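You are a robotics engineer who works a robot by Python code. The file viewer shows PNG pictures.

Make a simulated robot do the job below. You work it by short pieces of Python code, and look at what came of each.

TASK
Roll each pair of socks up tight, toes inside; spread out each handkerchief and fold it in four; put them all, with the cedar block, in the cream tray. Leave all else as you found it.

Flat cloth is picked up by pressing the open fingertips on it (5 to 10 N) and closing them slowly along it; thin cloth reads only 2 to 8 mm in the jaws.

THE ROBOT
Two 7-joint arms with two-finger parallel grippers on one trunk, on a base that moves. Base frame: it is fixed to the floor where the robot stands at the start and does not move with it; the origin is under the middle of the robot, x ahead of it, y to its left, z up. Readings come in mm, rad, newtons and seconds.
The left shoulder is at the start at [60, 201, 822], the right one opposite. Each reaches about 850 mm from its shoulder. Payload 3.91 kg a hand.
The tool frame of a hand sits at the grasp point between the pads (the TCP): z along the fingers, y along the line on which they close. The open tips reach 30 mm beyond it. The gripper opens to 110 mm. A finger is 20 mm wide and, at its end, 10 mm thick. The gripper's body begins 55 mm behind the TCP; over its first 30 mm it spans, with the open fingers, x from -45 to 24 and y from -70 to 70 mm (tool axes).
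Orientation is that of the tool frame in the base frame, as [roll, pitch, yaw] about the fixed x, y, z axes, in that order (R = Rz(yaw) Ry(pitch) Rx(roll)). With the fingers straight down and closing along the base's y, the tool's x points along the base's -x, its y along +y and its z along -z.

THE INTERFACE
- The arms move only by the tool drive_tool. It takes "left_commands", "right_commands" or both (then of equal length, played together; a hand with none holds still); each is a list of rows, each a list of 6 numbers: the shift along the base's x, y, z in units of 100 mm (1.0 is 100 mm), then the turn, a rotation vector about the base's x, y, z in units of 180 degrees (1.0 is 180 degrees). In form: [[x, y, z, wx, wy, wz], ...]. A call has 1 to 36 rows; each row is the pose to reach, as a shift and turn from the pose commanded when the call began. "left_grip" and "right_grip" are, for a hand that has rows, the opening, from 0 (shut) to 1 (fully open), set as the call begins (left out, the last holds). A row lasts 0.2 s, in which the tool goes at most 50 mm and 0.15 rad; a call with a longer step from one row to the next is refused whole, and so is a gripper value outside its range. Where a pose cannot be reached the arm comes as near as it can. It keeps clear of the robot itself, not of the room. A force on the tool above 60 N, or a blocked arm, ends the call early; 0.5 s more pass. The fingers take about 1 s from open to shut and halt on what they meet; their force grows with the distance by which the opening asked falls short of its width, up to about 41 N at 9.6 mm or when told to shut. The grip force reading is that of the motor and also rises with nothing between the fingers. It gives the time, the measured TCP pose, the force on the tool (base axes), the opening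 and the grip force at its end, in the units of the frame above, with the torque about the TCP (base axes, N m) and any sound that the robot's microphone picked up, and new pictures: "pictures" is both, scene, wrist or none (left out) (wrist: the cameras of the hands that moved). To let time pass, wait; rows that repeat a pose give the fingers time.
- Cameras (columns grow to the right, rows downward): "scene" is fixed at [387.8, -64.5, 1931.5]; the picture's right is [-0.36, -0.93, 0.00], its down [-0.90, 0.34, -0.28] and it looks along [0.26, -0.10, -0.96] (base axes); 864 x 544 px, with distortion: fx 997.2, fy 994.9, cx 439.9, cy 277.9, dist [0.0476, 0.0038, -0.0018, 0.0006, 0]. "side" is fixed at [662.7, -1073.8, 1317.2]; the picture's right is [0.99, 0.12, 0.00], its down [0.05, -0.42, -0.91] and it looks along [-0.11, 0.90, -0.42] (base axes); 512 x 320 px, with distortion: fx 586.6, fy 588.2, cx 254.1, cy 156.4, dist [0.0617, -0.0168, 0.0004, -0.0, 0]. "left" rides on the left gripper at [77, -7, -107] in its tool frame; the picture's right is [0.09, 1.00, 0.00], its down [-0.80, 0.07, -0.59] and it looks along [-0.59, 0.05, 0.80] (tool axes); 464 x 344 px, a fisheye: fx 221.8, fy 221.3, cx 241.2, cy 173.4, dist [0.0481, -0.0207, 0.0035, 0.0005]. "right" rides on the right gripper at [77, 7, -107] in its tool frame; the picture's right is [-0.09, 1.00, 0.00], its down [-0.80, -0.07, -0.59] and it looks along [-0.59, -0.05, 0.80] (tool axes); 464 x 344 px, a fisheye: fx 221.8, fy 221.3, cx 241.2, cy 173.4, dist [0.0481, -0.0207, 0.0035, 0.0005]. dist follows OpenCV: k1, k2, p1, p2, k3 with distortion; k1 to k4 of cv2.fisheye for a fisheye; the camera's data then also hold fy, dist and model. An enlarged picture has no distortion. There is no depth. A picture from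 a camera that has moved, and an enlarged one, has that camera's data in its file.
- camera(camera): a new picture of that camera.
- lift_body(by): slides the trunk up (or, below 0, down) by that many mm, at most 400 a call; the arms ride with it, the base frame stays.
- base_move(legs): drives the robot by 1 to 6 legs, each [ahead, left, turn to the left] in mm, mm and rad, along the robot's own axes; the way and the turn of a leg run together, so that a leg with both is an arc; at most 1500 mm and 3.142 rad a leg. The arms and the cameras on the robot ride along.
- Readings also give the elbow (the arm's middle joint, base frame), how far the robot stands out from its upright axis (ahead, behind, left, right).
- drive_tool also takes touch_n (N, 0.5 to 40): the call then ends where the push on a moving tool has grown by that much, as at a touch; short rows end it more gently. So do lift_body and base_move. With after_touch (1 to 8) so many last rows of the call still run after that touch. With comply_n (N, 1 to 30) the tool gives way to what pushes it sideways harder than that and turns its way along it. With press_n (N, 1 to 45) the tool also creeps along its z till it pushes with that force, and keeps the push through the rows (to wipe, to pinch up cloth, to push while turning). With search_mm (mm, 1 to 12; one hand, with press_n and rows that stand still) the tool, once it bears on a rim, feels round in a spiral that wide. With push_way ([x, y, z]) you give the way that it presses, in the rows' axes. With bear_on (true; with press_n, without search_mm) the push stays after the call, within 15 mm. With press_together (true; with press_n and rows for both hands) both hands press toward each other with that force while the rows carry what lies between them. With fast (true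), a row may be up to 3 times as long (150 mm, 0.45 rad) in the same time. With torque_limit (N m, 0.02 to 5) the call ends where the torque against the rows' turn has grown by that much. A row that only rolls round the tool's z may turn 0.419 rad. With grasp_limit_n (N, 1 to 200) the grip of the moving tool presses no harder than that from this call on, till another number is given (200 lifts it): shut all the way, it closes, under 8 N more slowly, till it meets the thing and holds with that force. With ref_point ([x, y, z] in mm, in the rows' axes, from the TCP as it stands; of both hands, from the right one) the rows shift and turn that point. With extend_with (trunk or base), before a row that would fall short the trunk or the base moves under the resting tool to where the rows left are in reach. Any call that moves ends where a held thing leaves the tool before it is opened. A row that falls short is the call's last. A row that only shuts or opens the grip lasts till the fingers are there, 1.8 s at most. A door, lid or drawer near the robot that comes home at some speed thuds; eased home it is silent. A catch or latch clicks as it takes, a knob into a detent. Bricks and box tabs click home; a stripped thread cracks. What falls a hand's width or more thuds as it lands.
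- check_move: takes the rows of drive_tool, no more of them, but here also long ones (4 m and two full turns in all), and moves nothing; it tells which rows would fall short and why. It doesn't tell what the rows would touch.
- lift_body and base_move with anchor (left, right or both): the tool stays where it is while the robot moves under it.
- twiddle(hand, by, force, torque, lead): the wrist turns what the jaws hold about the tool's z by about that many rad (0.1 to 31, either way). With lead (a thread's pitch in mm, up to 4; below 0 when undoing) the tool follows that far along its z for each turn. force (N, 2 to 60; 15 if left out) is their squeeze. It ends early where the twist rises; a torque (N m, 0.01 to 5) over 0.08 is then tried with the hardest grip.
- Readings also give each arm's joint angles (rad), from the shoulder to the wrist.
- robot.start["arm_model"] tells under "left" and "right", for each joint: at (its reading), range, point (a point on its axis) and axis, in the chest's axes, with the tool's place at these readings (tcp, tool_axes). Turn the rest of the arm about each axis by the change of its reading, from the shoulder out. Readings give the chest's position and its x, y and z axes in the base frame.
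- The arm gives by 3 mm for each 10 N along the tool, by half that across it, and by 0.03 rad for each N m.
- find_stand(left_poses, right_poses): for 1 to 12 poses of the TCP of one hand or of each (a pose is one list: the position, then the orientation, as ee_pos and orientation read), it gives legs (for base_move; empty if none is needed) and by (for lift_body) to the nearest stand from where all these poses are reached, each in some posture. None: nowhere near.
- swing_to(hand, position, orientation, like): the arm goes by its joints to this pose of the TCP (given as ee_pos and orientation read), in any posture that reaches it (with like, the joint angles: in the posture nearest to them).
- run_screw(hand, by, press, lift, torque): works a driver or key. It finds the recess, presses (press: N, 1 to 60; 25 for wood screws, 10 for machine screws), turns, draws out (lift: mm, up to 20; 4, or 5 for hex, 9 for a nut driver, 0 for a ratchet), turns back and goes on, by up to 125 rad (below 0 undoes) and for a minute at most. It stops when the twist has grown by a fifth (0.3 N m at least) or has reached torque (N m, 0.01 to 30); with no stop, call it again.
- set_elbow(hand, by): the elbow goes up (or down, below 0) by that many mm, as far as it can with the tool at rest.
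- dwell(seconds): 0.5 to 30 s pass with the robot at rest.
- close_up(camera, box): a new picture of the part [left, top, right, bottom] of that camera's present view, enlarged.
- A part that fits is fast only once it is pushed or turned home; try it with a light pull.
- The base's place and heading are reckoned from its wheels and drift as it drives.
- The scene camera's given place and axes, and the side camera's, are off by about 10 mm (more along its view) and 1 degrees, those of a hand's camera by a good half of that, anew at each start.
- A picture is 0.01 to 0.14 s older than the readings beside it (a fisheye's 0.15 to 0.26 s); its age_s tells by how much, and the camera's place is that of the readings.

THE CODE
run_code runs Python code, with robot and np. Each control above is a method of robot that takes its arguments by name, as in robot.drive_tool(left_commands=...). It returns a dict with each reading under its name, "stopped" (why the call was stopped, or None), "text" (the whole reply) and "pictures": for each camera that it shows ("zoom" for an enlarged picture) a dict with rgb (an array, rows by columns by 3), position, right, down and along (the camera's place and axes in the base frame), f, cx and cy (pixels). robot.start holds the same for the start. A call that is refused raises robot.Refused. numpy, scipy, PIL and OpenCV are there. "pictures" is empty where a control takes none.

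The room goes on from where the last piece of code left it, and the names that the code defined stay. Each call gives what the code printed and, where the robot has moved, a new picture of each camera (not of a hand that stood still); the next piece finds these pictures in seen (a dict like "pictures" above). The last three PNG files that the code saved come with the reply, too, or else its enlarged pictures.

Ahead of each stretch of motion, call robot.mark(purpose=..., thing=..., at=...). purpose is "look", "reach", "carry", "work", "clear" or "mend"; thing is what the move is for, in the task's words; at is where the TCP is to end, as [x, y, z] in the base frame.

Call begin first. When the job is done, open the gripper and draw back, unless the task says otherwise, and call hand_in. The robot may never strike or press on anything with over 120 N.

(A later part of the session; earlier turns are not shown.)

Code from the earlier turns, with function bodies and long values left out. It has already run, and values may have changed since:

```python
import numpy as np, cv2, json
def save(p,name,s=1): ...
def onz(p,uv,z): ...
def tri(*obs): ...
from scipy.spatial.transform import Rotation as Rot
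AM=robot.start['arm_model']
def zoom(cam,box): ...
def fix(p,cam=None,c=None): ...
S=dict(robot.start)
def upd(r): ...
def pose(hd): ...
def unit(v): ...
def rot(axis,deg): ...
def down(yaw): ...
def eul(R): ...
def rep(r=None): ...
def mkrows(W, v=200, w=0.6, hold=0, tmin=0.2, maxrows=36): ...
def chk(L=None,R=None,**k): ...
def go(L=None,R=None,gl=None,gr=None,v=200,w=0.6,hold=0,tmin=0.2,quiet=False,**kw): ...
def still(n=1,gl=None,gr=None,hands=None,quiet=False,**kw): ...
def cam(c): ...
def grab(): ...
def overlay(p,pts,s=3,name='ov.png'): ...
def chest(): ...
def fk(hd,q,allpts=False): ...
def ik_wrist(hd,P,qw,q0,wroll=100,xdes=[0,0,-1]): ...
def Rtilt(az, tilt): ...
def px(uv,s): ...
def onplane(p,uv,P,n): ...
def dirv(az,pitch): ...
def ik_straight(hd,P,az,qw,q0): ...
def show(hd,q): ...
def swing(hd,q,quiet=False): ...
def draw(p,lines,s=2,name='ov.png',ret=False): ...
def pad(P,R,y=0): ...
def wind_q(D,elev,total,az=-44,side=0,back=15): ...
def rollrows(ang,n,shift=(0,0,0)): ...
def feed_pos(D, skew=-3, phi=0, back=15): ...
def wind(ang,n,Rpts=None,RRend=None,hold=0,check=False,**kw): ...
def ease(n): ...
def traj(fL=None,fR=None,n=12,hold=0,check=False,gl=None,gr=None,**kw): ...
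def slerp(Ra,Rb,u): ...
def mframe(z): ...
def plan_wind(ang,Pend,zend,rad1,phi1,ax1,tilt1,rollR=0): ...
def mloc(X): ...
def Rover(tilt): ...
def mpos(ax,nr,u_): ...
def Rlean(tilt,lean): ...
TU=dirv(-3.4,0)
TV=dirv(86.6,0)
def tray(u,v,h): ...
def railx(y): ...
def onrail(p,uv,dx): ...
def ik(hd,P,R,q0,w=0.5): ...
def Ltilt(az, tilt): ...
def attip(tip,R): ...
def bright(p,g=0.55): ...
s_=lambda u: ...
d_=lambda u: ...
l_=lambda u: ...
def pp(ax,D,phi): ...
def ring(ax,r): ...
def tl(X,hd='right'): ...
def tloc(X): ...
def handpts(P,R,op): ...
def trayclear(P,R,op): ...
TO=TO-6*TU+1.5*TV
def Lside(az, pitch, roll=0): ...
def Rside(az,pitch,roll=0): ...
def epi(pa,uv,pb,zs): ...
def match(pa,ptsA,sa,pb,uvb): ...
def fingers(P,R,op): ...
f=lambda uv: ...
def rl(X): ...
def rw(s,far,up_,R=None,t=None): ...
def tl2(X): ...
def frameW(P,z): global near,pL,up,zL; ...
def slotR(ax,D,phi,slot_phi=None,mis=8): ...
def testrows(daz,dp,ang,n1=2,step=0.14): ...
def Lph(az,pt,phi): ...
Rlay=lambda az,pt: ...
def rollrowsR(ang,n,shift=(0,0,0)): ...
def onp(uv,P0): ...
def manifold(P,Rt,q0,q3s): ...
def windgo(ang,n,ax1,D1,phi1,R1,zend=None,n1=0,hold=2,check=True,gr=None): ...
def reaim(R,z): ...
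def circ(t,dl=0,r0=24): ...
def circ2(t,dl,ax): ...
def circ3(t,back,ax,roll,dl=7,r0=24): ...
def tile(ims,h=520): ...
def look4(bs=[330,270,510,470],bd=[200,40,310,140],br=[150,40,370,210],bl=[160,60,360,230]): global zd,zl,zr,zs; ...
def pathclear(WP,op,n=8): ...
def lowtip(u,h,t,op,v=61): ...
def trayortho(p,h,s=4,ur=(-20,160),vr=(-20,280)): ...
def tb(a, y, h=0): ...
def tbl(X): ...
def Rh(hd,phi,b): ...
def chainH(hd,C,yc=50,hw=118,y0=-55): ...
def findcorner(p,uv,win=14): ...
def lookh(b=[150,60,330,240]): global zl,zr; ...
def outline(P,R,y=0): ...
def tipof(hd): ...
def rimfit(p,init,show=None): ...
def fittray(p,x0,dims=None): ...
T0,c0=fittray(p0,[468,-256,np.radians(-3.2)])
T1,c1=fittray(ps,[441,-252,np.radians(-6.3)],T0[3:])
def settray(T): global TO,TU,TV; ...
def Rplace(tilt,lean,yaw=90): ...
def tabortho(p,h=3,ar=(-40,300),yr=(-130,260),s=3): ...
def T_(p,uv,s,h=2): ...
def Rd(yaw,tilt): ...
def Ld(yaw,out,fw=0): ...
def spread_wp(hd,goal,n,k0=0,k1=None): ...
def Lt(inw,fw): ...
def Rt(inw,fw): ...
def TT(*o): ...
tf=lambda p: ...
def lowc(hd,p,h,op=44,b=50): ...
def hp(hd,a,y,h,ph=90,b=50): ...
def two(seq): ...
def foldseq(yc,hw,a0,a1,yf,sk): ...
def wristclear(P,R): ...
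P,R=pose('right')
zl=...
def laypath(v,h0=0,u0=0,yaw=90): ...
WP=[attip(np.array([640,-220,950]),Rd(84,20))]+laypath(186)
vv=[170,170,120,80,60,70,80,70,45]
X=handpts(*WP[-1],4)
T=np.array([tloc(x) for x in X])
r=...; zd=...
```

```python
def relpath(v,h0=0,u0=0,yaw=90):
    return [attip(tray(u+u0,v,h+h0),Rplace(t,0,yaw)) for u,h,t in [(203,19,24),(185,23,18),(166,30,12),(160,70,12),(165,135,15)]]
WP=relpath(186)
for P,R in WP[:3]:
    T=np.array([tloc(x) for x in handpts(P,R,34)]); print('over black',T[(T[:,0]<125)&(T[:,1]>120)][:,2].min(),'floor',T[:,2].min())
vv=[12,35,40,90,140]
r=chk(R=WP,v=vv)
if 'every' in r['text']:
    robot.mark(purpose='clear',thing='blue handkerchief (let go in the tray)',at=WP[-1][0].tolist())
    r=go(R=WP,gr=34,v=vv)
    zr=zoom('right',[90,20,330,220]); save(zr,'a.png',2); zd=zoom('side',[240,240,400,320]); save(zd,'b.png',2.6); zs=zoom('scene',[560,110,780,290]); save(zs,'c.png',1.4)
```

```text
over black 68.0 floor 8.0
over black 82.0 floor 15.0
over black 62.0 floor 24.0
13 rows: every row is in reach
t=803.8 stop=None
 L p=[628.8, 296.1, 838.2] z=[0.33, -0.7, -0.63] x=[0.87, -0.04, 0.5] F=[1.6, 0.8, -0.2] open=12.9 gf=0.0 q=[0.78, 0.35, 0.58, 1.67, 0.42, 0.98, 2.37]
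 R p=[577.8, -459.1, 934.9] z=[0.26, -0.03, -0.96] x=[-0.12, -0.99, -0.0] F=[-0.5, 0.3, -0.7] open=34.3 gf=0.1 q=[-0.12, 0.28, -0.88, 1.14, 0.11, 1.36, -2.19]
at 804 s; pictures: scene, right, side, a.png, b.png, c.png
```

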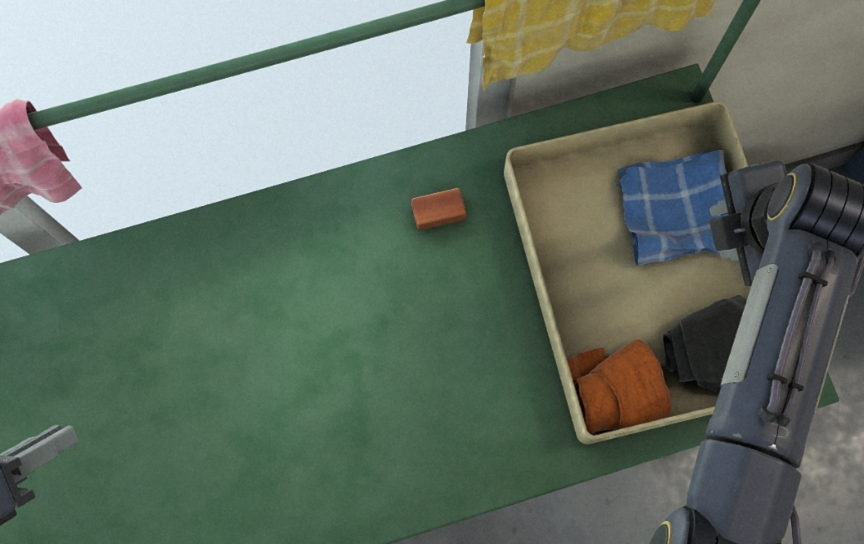

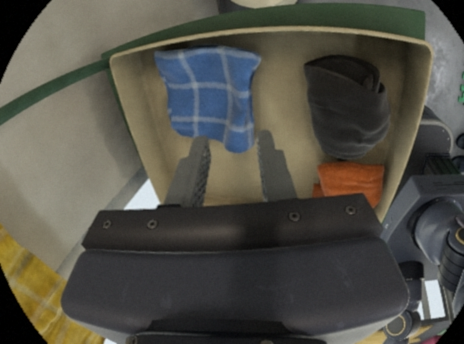

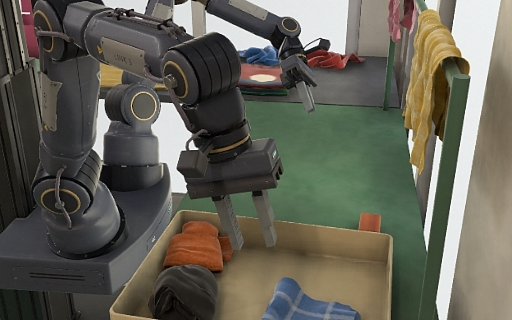

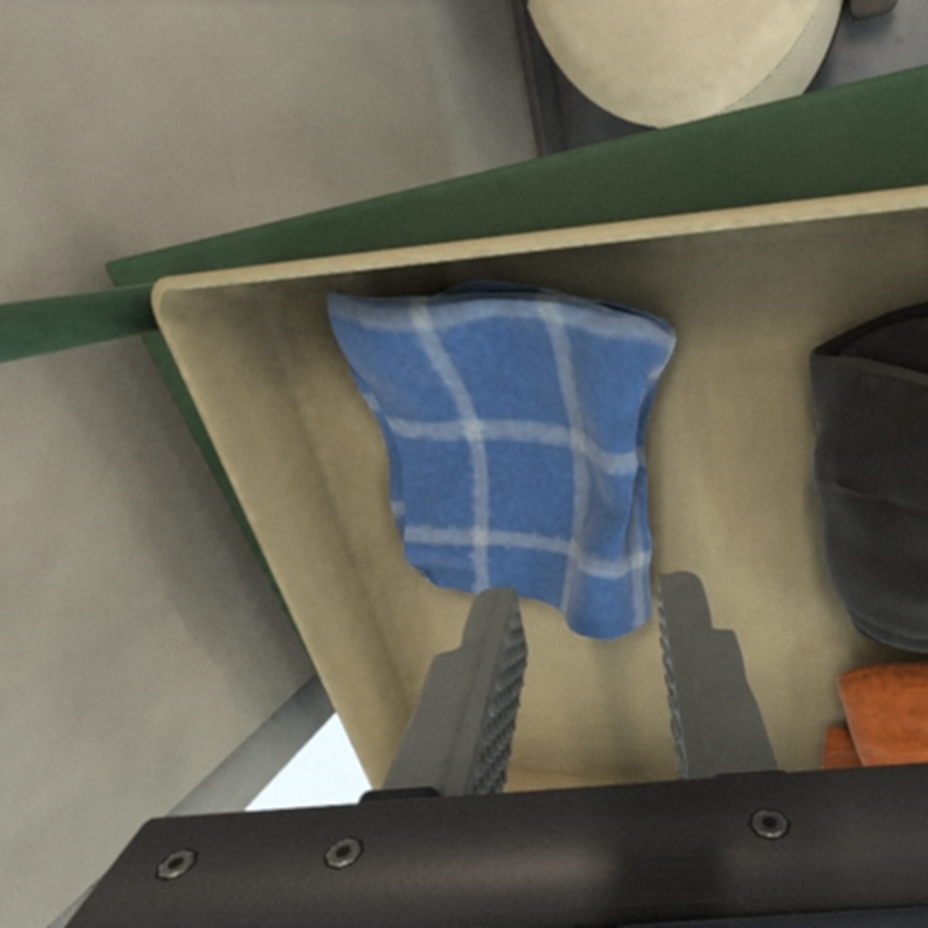

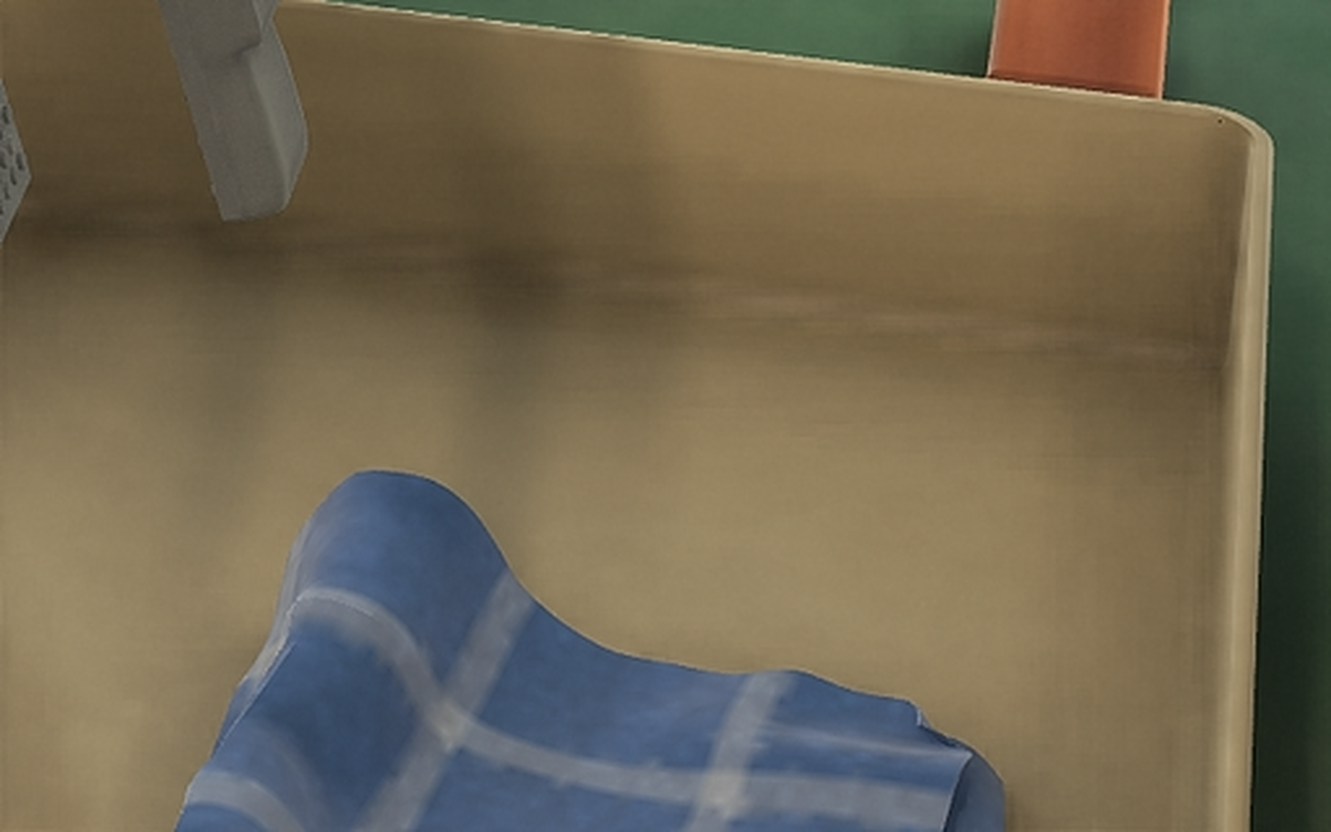

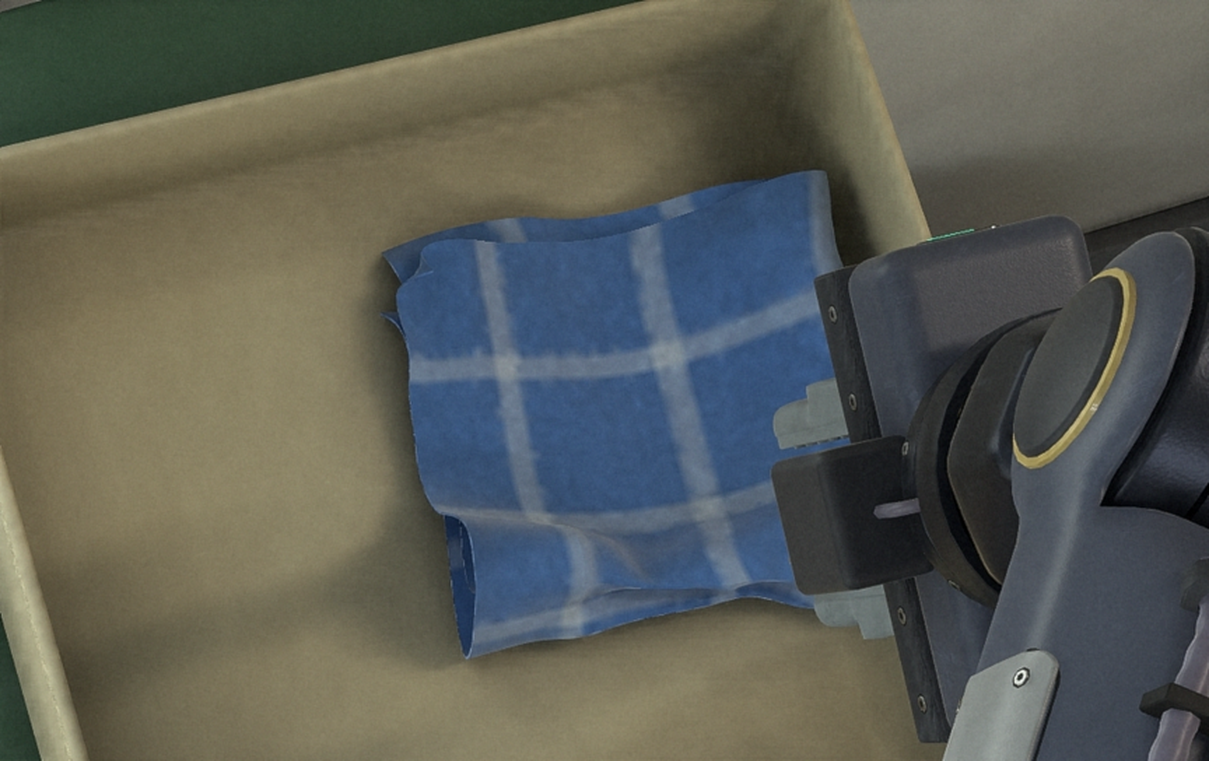

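```python
import time, inspect
p=cam('scene'); ps=cam('side')
T1,_=fittray(p,T1,T0[3:]); settray(T1); print(T0,T1)
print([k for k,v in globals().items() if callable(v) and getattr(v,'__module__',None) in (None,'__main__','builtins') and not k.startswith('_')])
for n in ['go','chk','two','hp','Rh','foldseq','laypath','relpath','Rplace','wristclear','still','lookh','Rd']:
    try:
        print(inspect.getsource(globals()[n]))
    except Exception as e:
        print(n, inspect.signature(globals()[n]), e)
save(p['rgb'],'a.png') if False else None
```

```text
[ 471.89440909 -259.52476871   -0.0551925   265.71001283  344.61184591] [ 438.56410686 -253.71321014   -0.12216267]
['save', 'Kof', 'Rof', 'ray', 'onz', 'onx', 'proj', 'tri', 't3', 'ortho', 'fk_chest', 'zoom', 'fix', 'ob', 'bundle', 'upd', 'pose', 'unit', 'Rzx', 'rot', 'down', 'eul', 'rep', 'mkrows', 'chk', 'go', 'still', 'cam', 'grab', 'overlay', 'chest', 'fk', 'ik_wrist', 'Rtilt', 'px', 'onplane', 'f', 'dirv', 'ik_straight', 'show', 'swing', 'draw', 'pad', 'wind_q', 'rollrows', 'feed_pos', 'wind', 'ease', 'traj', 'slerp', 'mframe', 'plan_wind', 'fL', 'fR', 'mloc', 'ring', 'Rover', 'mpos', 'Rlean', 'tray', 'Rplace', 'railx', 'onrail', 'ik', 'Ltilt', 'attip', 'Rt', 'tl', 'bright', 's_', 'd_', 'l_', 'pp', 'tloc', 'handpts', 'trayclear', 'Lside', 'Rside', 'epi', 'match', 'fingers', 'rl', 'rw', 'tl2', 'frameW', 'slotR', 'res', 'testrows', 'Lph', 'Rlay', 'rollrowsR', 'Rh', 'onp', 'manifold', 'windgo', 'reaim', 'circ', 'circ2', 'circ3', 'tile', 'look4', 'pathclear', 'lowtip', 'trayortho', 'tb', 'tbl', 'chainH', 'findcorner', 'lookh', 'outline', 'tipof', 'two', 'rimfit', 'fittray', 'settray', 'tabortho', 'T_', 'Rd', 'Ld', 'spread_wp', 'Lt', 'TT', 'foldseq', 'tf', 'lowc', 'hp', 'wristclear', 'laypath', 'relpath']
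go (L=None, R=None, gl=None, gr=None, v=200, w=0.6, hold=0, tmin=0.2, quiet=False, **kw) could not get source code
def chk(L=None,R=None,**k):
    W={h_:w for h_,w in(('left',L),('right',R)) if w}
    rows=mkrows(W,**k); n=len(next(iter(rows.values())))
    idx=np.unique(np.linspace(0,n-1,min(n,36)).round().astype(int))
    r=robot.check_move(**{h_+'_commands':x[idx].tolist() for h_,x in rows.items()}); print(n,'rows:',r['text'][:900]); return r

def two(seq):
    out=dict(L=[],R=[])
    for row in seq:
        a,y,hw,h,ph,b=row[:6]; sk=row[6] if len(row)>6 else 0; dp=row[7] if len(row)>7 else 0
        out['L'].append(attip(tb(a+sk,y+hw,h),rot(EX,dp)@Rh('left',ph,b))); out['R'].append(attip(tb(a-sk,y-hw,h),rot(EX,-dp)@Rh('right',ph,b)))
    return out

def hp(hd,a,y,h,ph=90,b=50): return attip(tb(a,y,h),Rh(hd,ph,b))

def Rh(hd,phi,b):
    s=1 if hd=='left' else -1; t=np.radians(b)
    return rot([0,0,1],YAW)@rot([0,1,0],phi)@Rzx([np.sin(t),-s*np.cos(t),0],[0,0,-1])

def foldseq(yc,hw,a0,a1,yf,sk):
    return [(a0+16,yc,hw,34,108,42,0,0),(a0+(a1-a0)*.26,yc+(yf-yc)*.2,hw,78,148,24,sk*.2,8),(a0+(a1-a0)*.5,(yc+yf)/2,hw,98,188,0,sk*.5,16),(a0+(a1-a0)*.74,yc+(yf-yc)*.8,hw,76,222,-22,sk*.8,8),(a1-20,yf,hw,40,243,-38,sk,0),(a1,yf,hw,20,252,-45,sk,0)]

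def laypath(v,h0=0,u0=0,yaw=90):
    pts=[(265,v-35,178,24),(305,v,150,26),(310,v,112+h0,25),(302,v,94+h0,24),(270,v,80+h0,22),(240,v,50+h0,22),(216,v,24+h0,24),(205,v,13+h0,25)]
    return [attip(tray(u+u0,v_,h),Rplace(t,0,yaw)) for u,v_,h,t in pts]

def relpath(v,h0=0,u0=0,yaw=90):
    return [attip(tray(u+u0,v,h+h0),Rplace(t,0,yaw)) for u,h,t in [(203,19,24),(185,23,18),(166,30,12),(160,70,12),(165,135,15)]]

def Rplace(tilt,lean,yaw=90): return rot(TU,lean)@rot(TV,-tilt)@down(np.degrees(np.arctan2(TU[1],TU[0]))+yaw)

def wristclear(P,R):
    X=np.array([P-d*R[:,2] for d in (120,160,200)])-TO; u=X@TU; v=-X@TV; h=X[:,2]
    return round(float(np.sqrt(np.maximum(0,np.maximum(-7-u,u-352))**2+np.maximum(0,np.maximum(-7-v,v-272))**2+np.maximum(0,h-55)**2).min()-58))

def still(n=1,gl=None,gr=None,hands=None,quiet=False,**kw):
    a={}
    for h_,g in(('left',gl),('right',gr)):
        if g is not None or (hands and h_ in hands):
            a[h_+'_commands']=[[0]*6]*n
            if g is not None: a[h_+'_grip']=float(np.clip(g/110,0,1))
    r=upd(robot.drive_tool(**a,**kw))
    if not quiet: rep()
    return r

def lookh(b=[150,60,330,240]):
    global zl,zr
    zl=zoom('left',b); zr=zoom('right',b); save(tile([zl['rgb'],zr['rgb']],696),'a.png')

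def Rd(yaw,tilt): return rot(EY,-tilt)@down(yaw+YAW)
at 804 s; pictures: none, as the robot has not moved
```

```python
import PIL.Image as I
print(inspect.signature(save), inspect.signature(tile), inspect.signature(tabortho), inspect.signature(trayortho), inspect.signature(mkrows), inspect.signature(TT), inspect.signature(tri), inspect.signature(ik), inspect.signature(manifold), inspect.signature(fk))
print(TO,TU,TV)
def tcent(T):
    th=T[2]; U=np.array([np.cos(th),np.sin(th)]); V=np.array([-np.sin(th),np.cos(th)])
    return np.array(T[:2])+U*T0[3]/2-V*T0[4]/2, np.array(T[:2])+U*T0[4]/2-V*T0[3]/2
print(tcent(T0),tcent(T1))
print(tray(172,133,0), tray(0,0,0), tray(340,0,0), tray(0,263,0), tray(340,263,0))
I.fromarray(p['rgb']).resize((1555,979),I.LANCZOS).save('a.png')
I.fromarray(ps['rgb']).resize((1280,800),I.LANCZOS).save('b.png')
```

```text
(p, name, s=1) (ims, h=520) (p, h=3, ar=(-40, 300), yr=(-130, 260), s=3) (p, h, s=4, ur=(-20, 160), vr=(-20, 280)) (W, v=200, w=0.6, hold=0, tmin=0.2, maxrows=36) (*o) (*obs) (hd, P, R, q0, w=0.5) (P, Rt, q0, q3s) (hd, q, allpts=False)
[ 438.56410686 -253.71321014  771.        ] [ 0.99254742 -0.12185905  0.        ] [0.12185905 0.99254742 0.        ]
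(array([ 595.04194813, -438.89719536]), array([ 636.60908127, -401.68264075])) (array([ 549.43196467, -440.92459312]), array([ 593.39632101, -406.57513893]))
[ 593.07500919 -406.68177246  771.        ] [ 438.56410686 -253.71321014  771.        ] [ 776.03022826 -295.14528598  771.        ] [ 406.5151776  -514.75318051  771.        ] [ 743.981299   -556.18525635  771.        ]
at 804 s; pictures: a.png, b.png
```

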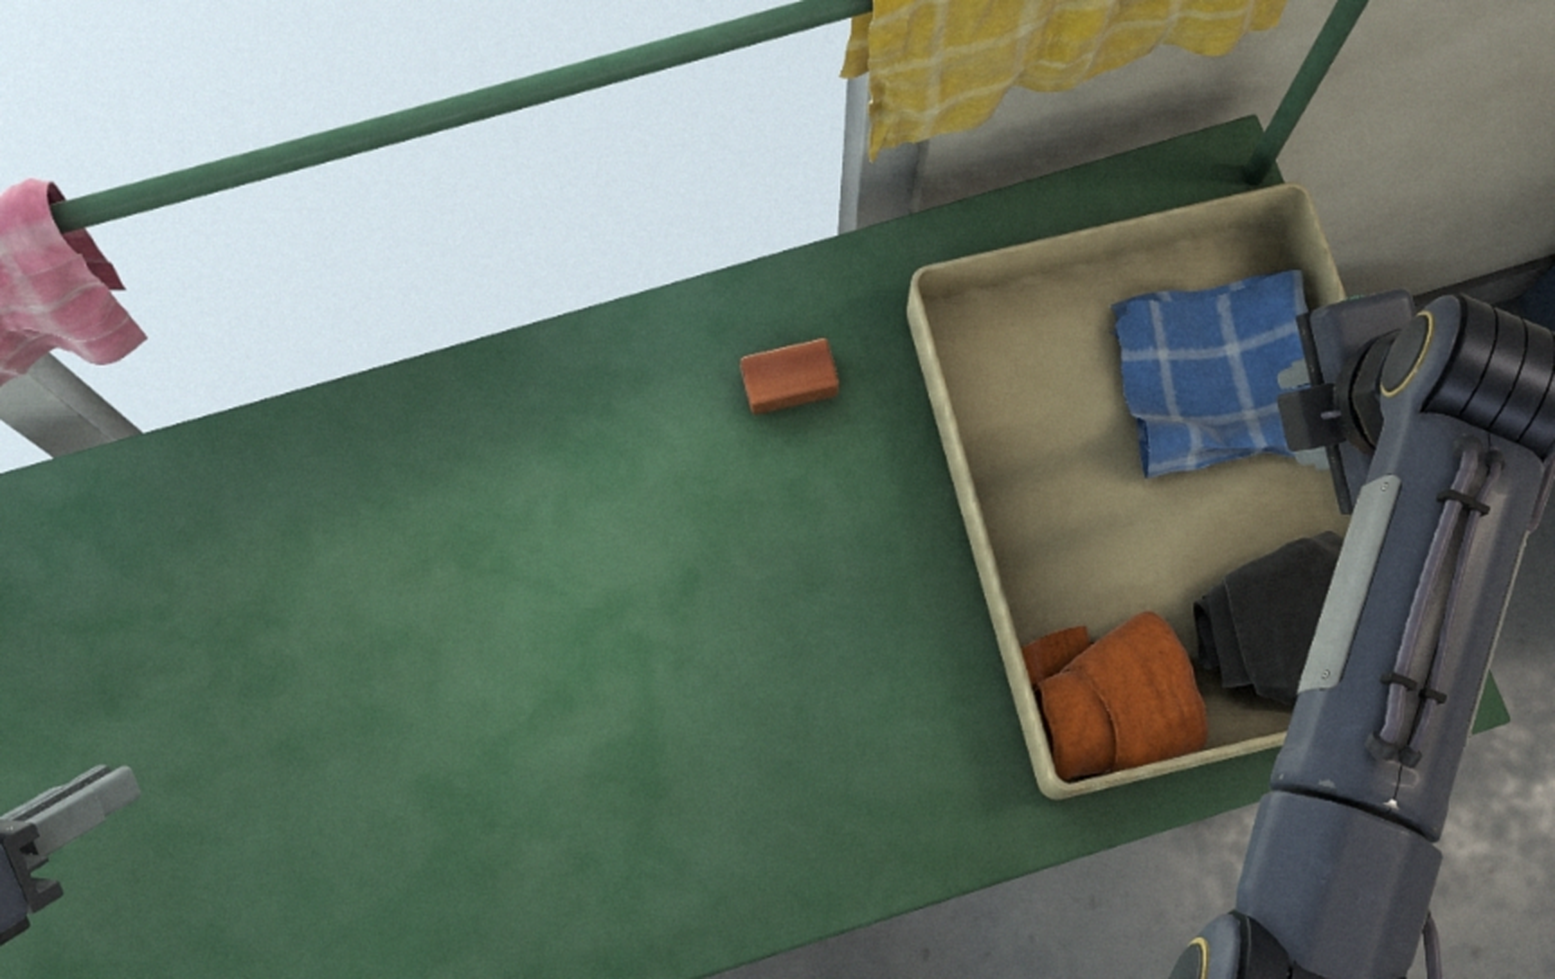

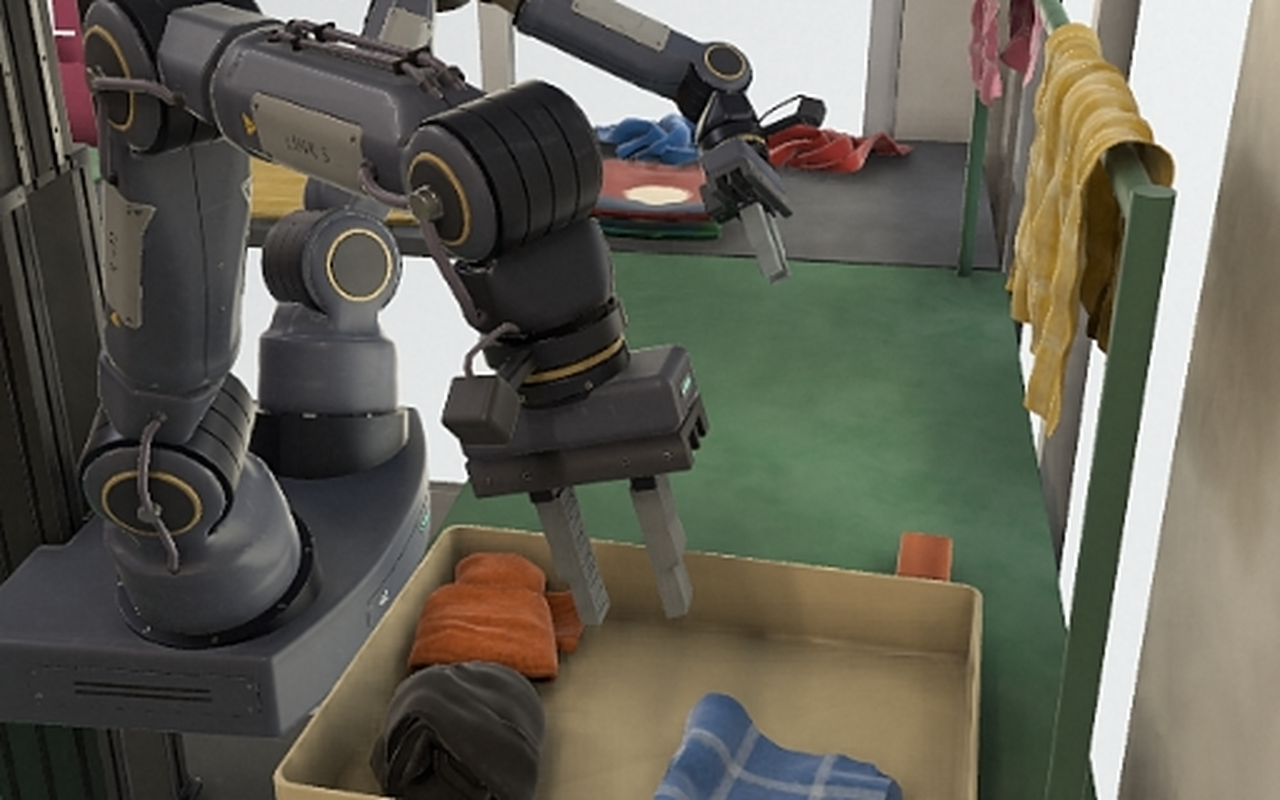

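```python
def rollpath(R0,R1,n,extra=0):
    # z goes straight; roll about z takes the rest (+ extra full turns)
    z0,z1=R0[:,2],R1[:,2]; ax=np.cross(z0,z1); an=np.arctan2(np.linalg.norm(ax),z0@z1); ax=unit(ax)
    Rz=Rot.from_rotvec(ax*an).as_matrix()@R0; D=Rz.T@R1; ro=np.arctan2(D[1,0],D[0,0])+2*np.pi*extra
    return [Rot.from_rotvec(ax*an*u).as_matrix()@R0@Rot.from_rotvec([0,0,ro*u]).as_matrix() for u in np.arange(1,n+1)/n],np.degrees(ro)
cR=np.array([811,139,1022.]); cL=np.array([819,380,1006.])
RR=Rh('right',0,50); RL=Rh('left',0,50)
gR=attip(cR+[0,23,11]-45*RR[:,2],RR); gL=attip(cL+[0,-23,11]-45*RL[:,2],RL)
for ex in(-1,0,1): print(ex,rollpath(pose('left')[1],RL,4,ex)[1],rollpath(pose('right')[1],RR,4,ex)[1])
print(AM['left']['range'])
for hd,g,q0s in(('right',gR,[[1.0,.88,1.6,1.4,-.4,.35,-.8],S['right_joint angles'],[0,.3,0,1.3,0,-.5,0]]),('left',gL,[[.6,.8,1.35,1.55,-1.2,.1,.2],S['left_joint angles'],[0,.3,0,1.3,0,-.5,0]])):
    for q0 in q0s:
        q,e=ik(hd,g[0],g[1],np.array(q0,float)); print(hd,q.round(2),round(e,1),fk(hd,q,True)[2][3].round())
```

```text
-1 -497.8971152787106 -304.3595792066119
0 -137.8971152787107 55.64042079338811
1 222.1028847212893 415.6404207933881
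[[-2.25147, 2.25147], [-1.46608, 2.05949], [-2.56563, 2.56563], [0.03491, 2.6529], [-2.86234, 2.86234], [-2.00713, 2.00713], [-3.00197, 3.00197]]
right [ 0.04  0.63  0.78  1.54  0.36 -0.28 -1.05] 0.0 [ 393. -247. 1076.]
right [-1.04  0.66 -0.86  1.54  2.34  0.54 -2.26] 0.0 [ 299.  -70. 1135.]
right [-0.31  0.52  0.24  1.54 -0.28 -0.27 -0.15] 0.0 [ 355. -198. 1115.]
left [ 1.03  1.21  2.03  1.14 -0.8   0.91 -0.77] 0.0 [356. 552. 841.]
left [ 1.03  1.21  2.02  1.14  2.35 -0.9   2.36] 0.0 [355. 553. 843.]
left [ 0.14  0.52 -0.53  1.14 -1.55 -1.34  1.33] 0.0 [ 360.  380. 1089.]
at 804 s; pictures: none, as the robot has not moved
```

```python
def simpath(hd,wp,q0=None,show=True,sub=3):
    q=np.array(S[hd+'_joint angles'] if q0 is None else q0,float); out=[]
    P0,R0=fk(hd,q)
    for P,R in wp:
        rv=Rot.from_matrix(R@R0.T).as_rotvec()
        for u in np.arange(1,sub+1)/sub:
            q,e=ik(hd,P0+(P-P0)*u,Rot.from_rotvec(rv*u).as_matrix()@R0,q)
        P0,R0=P,R; out.append(q)
        if show: print(hd[0],q.round(2),round(e,1),'elbow',fk(hd,q,True)[2][3].round(),'wrist',(P-200*R[:,2]).round())
    return out
n=6
RsL,_=rollpath(pose('left')[1],RL,n,1); RsR,_=rollpath(pose('right')[1],RR,n,0)
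PL0=pose('left')[0]; PR0=pose('right')[0]
us=np.arange(1,n+1)/n
WL=[(PL0+(gL[0]-PL0)*np.array([u**1.6,u,np.sin(u*np.pi/2)]),R_) for u,R_ in zip(us,RsL)]
WR=[(PR0+(gR[0]-PR0)*np.array([u**1.8,u,np.sin(u*np.pi/2)]),R_) for u,R_ in zip(us,RsR)]
simpath('left',WL); simpath('right',WR)
def unwrap(rows):
    rows=rows.copy(); prev=np.zeros(3)
    for k in range(len(rows)):
        rv=rows[k,3:]; m=np.linalg.norm(rv)
        if m>1e-6:
            alt=rv-2*rv/m
            if np.linalg.norm(alt-prev)<np.linalg.norm(rv-prev): rv=alt
        rows[k,3:]=rv; prev=rv
    return rows
rows=mkrows({'left':WL,'right':WR},v=200,w=0.68); print(len(rows['left']))
rl_=unwrap(rows['left']); print(rl_[-3:].round(3))
try:
    r=robot.check_move(left_commands=rl_.tolist(),right_commands=rows['right'].tolist()); print(r['text'][:1200])
except Exception as e: print(e)
```

```text
l [0.94 0.32 0.74 1.62 0.5  1.02 1.71] 0.0 elbow [ 256.  448. 1094.] wrist [553. 460. 993.]
l [1.07 0.34 0.89 1.54 0.54 1.03 1.08] 0.0 elbow [ 247.  459. 1088.] wrist [ 553.  482. 1017.]
l [1.16 0.41 1.06 1.44 0.52 0.99 0.49] 0.0 elbow [ 247.  480. 1070.] wrist [ 559.  501. 1033.]
l [ 1.19  0.54  1.21  1.34  0.42  0.92 -0.08] 0.0 elbow [ 257.  508. 1039.] wrist [ 572.  518. 1039.]
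l [ 1.16  0.7   1.35  1.24  0.27  0.84 -0.65] 0.0 elbow [279. 533. 997.] wrist [ 592.  532. 1034.]
l [ 1.1   0.87  1.49  1.14  0.08  0.77 -1.24] 0.0 elbow [310. 549. 947.] wrist [ 618.  544. 1017.]
r [-0.37  0.06 -0.79  1.37  0.03  1.23 -1.8 ] 0.0 elbow [ 214. -254. 1142.] wrist [ 499. -386. 1140.]
r [-0.5  -0.06 -0.63  1.54  0.01  1.04 -1.43] 0.0 elbow [ 176. -271. 1136.] wrist [ 487. -317. 1140.]
r [-0.59 -0.07 -0.52  1.66  0.09  0.77 -1.16] 0.0 elbow [ 176. -273. 1135.] wrist [ 490. -246. 1129.]
r [-0.65  0.04 -0.44  1.72  0.32  0.44 -1.08] 0.0 elbow [ 205. -254. 1143.] wrist [ 509. -170. 1107.]
r [-0.3   0.23  0.09  1.7   1.03  0.11 -1.57] 0.0 elbow [ 269. -237. 1139.] wrist [ 542.  -90. 1074.]
r [ 0.14  0.7   0.95  1.54  0.55 -0.32 -1.34] 0.0 elbow [ 410. -262. 1056.] wrist [ 592.   -4. 1033.]
31
[[ 1.279  1.081  1.784  0.74  -0.786 -0.468]
 [ 1.334  1.11   1.788  0.782 -0.783 -0.48 ]
 [ 1.353  1.12   1.788  0.796 -0.782 -0.484]]
every row is in reach
at 804 s; pictures: scene, side
```

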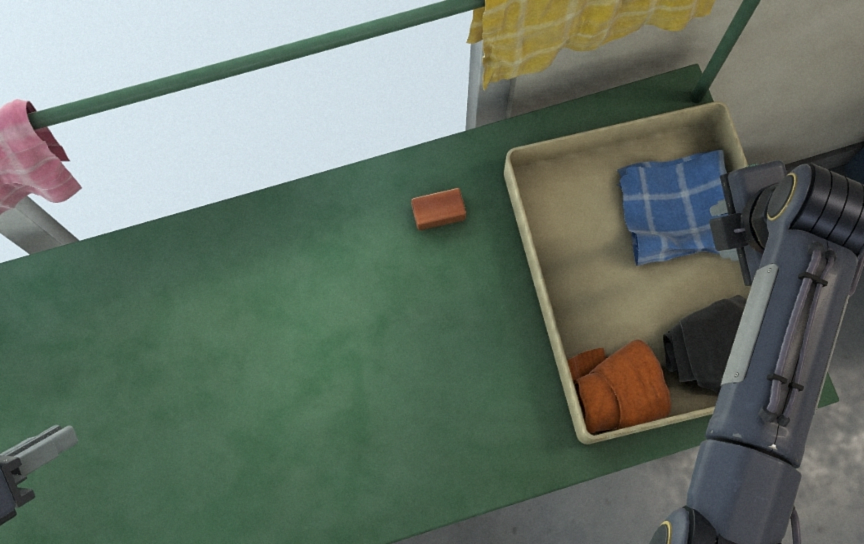

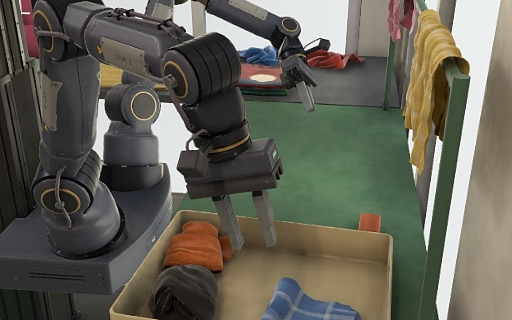

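```python
robot.mark(purpose='reach',thing='pink handkerchief',at=gR[0].round().tolist())
try:
    r=upd(robot.drive_tool(left_commands=rl_.tolist(),right_commands=rows['right'].tolist(),left_grip=46/110,right_grip=46/110)); rep()
    print([l for l in r['text'].split('\n') if any(k in l for k in('leant','reach','stopped','elbow'))])
    lookh([130,40,350,260])
except robot.Refused as e: print('refused',e)
```

```text
t=810.8 stop=None
 L p=[764.9, 409.1, 1016.7] z=[0.73, -0.68, -0.0] x=[0.0, 0.0, -1.0] F=[1.3, 0.5, -0.4] open=45.9 gf=0.1 q=[1.1, 0.87, 1.48, 1.14, 0.08, 0.78, -1.25]
 R p=[751.7, 118.3, 1032.8] z=[0.8, 0.6, -0.0] x=[-0.0, 0.0, -1.0] F=[-0.7, 0.0, -2.1] open=46.5 gf=0.1 q=[-0.77, 0.54, -0.42, 1.54, 2.46, 0.39, -2.62]
['left_elbow: [309.0, 547.0, 948.0]', 'right_elbow: [319.0, -132.0, 1135.0]']
at 811 s; pictures: scene, right, left, side, a.png
```

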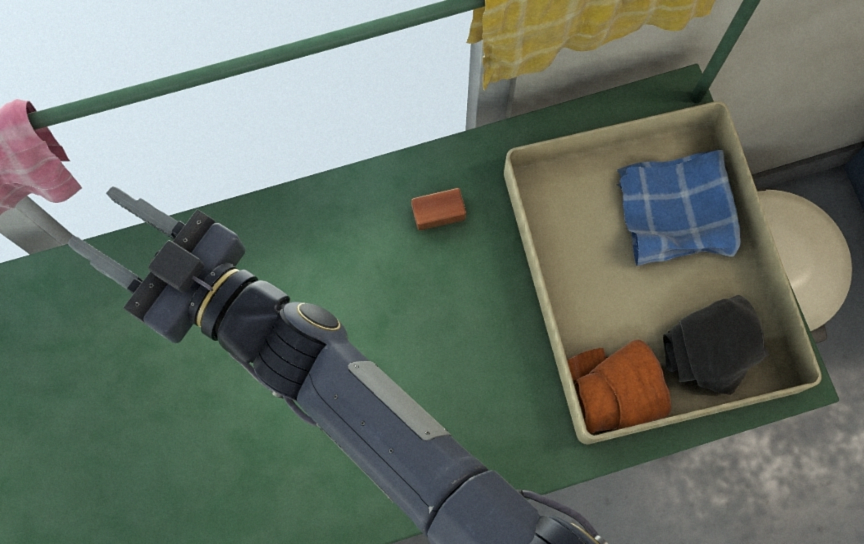

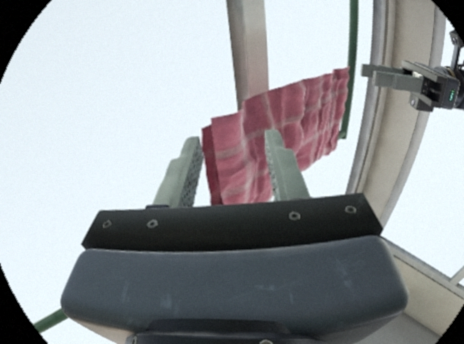

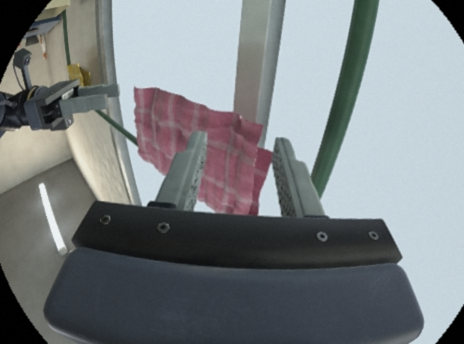

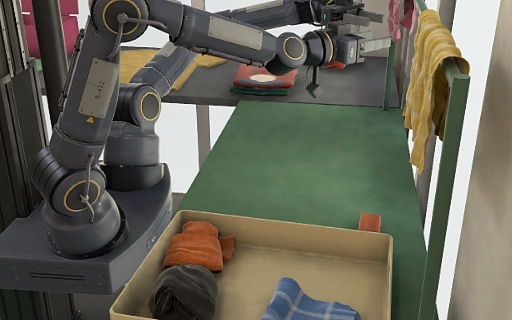

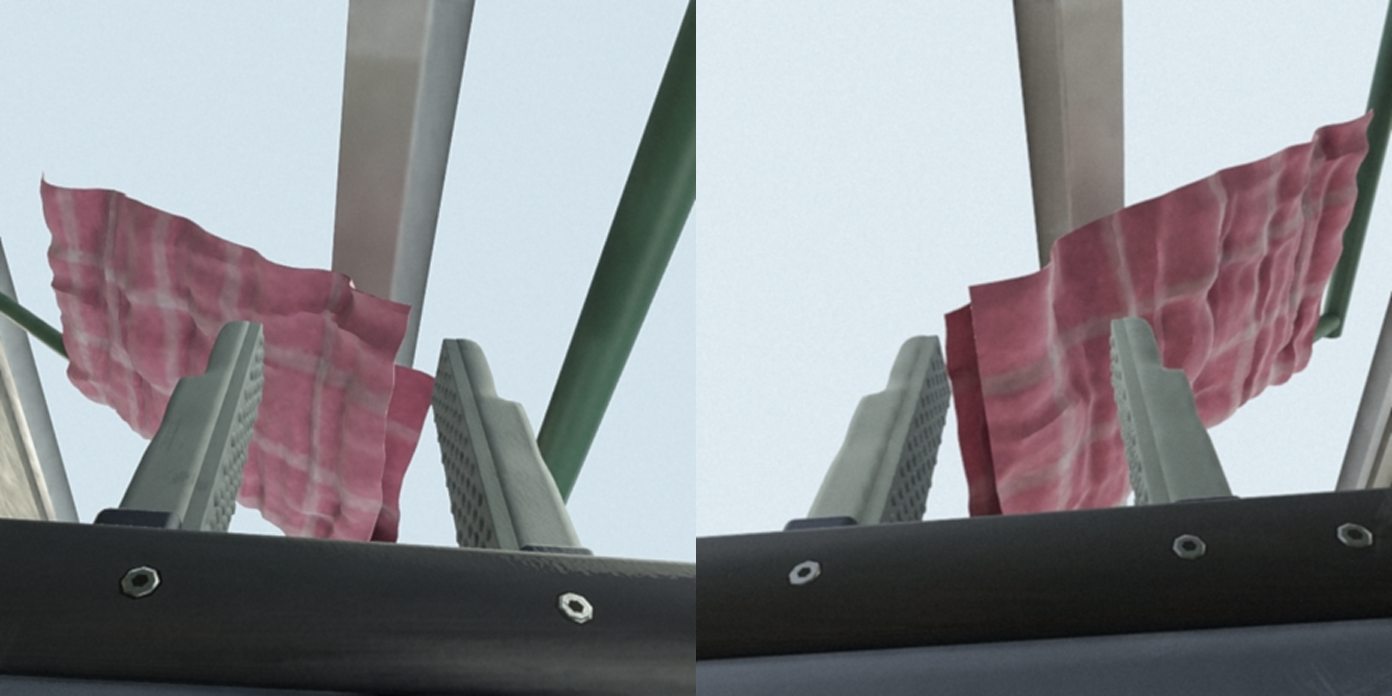

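```python
print(zl['rgb'].shape)
s_=696/zl['rgb'].shape[0]
def TW(*o):
    X,e=tri(*[(fix(p),px(uv,s)) for p,uv,s in o]); return np.round(X,1),np.round(e,1)
zs=zoom('scene',[0,90,140,230])
print('right corner',TW((zl,(42,173),s_),(zr,(274,286),s_)))
print('left corner',TW((zl,(412,305),s_),(zr,(677,110),s_)))
z2l=zoom('left',[215,105,285,175]); z2r=zoom('right',[190,95,260,165])
z3l=zoom('left',[125,70,195,140]); z3r=zoom('right',[290,55,360,125])
print(zs['rgb'].shape,z2l['rgb'].shape)
save(tile([z2l['rgb'],z3r['rgb']],696),'a.png'); save(tile([z3l['rgb'],z2r['rgb']],696),'b.png'); save(tile([zs['rgb']],816),'c.png')
```

```text
(464, 464, 3)
right corner (array([ 813.5,  142. , 1023. ]), array([0.3, 0.3]))
left corner (array([ 816.1,  385.9, 1008.6]), array([0.2, 0.2]))
(544, 864, 3) (464, 464, 3)
at 811 s; pictures: a.png, b.png, c.png
```

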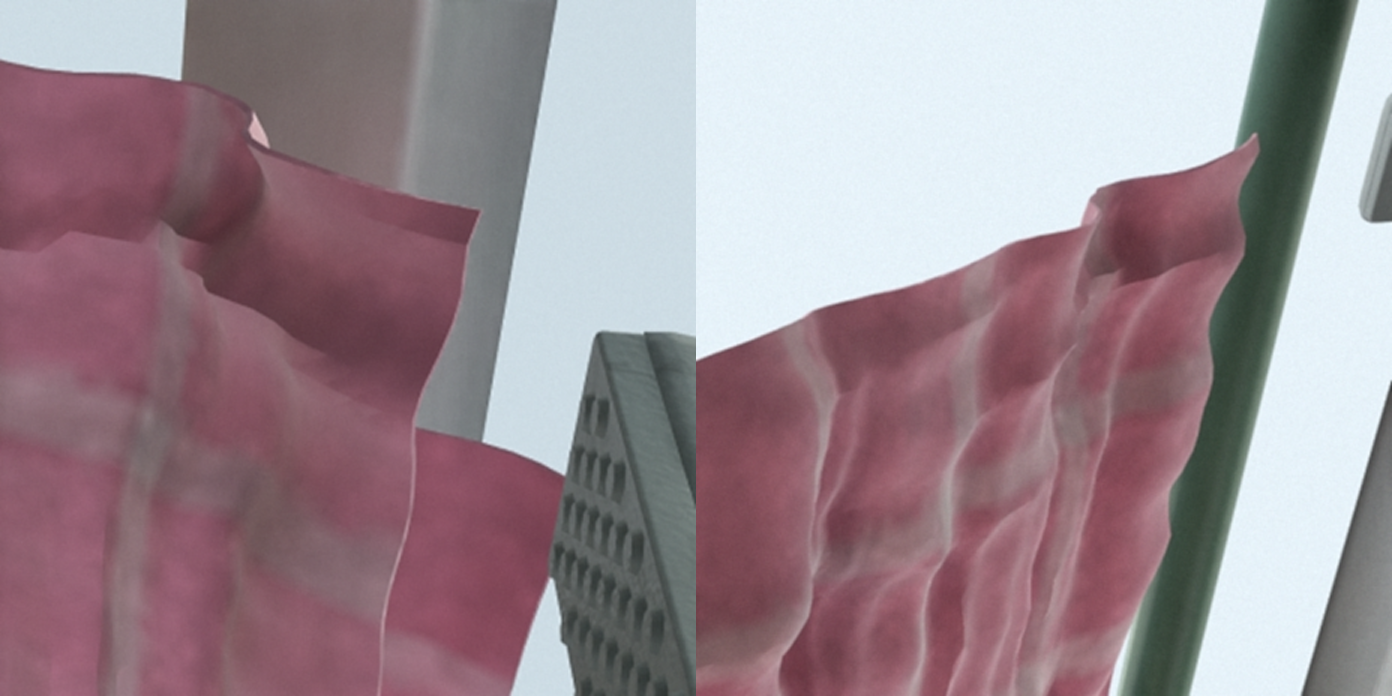

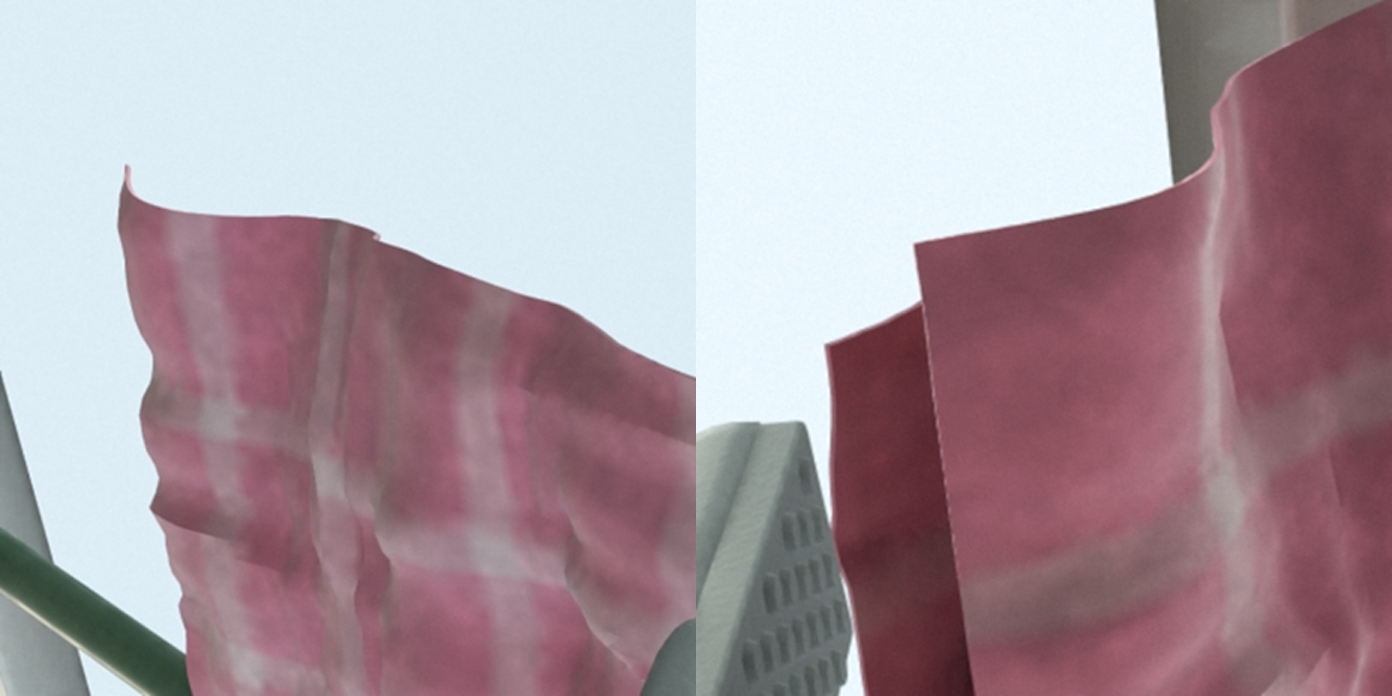

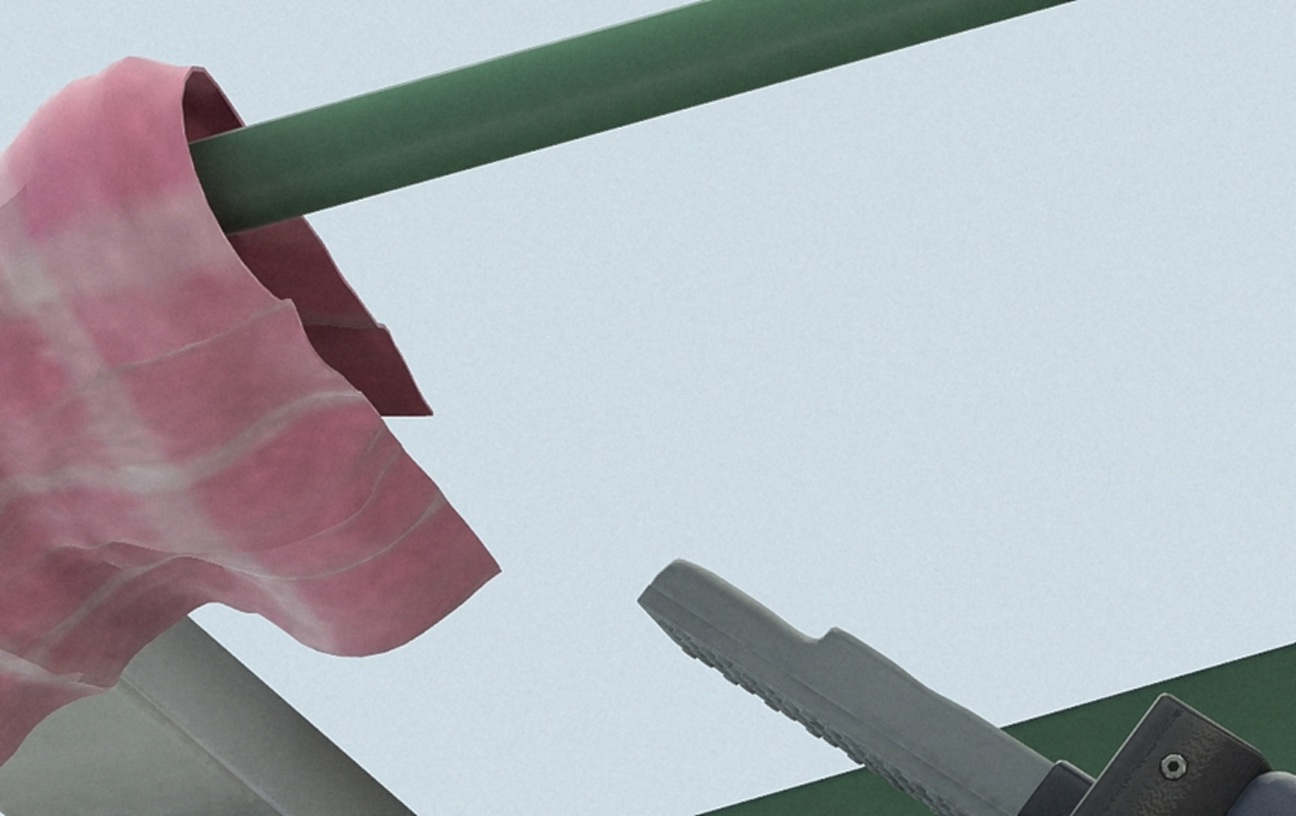

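```python
print('L corner',TW((z2l,(480,211),1.5),(z3r,(560,134),1.5)))
print('L kink',TW((z2l,(250,140),1.5),(z3r,(402,190),1.5)))
print('L cross',TW((z2l,(150,455),1.5),(z3r,(379,420),1.5)))
print('L edge stripe',TW((z2l,(403,570),1.5),(z3r,(515,380),1.5)))
print('R corner',TW((z3l,(127,166),1.5),(z2r,(219,244),1.5),(zs,(500,571),1.5)))
print('R back',TW((z2r,(130,345),1.5),(zs,(432,414),1.5)))
print('R stripe low',TW((z2r,(529,150),1.5),(zs,(330,650),1.5),(z3l,(190,213),1.5)))
print('R cross',TW((z2r,(528,490),1.5),(zs,(190,520),1.5),(z3l,(222,420),1.5)))
for hd in('left','right'):
    print(hd,tipof(hd).round(1))
print('R outer finger tip via scene', onz(fix(zs),px((655,580),1.5),1043).round(1), [f[3].round(1) for f in fingers(*pose('right'),46.5)],[f[2].round(1) for f in fingers(*pose('right'),46.5)])
```

```text
L corner (array([ 816.4,  385.9, 1008.6]), array([0.2, 0.2]))
L kink (array([ 824.9,  353.8, 1014.1]), array([1.7, 1.7]))
L cross (array([ 819.2,  348.8, 1049. ]), array([0.5, 0.5]))
L edge stripe (array([ 815.2,  383.5, 1046.6]), array([2.5, 2.5]))
R corner (array([ 813.6,  141.2, 1022.5]), array([0.9, 0.7, 0.7]))
R back (array([ 834.9,  140.4, 1039.4]), array([0.3, 0.3]))
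R stripe low (array([ 809.6,  172. , 1022.5]), array([1.5, 1.6, 1.1]))
R cross (array([ 814.1,  172.5, 1060.8]), array([0.6, 5.7, 5.6]))
left [ 786.8  388.6 1016.7]
right [ 775.6  136.4 1032.8]
R outer finger tip via scene [ 793.1  113.1 1043. ] [array([ 767.8,   88.8, 1022.8]), array([ 727.6,  141.8, 1022.8])] [array([ 795.7,  109.9, 1022.8]), array([ 755.5,  162.9, 1022.8])]
at 811 s; pictures: none, as the robot has not moved
```

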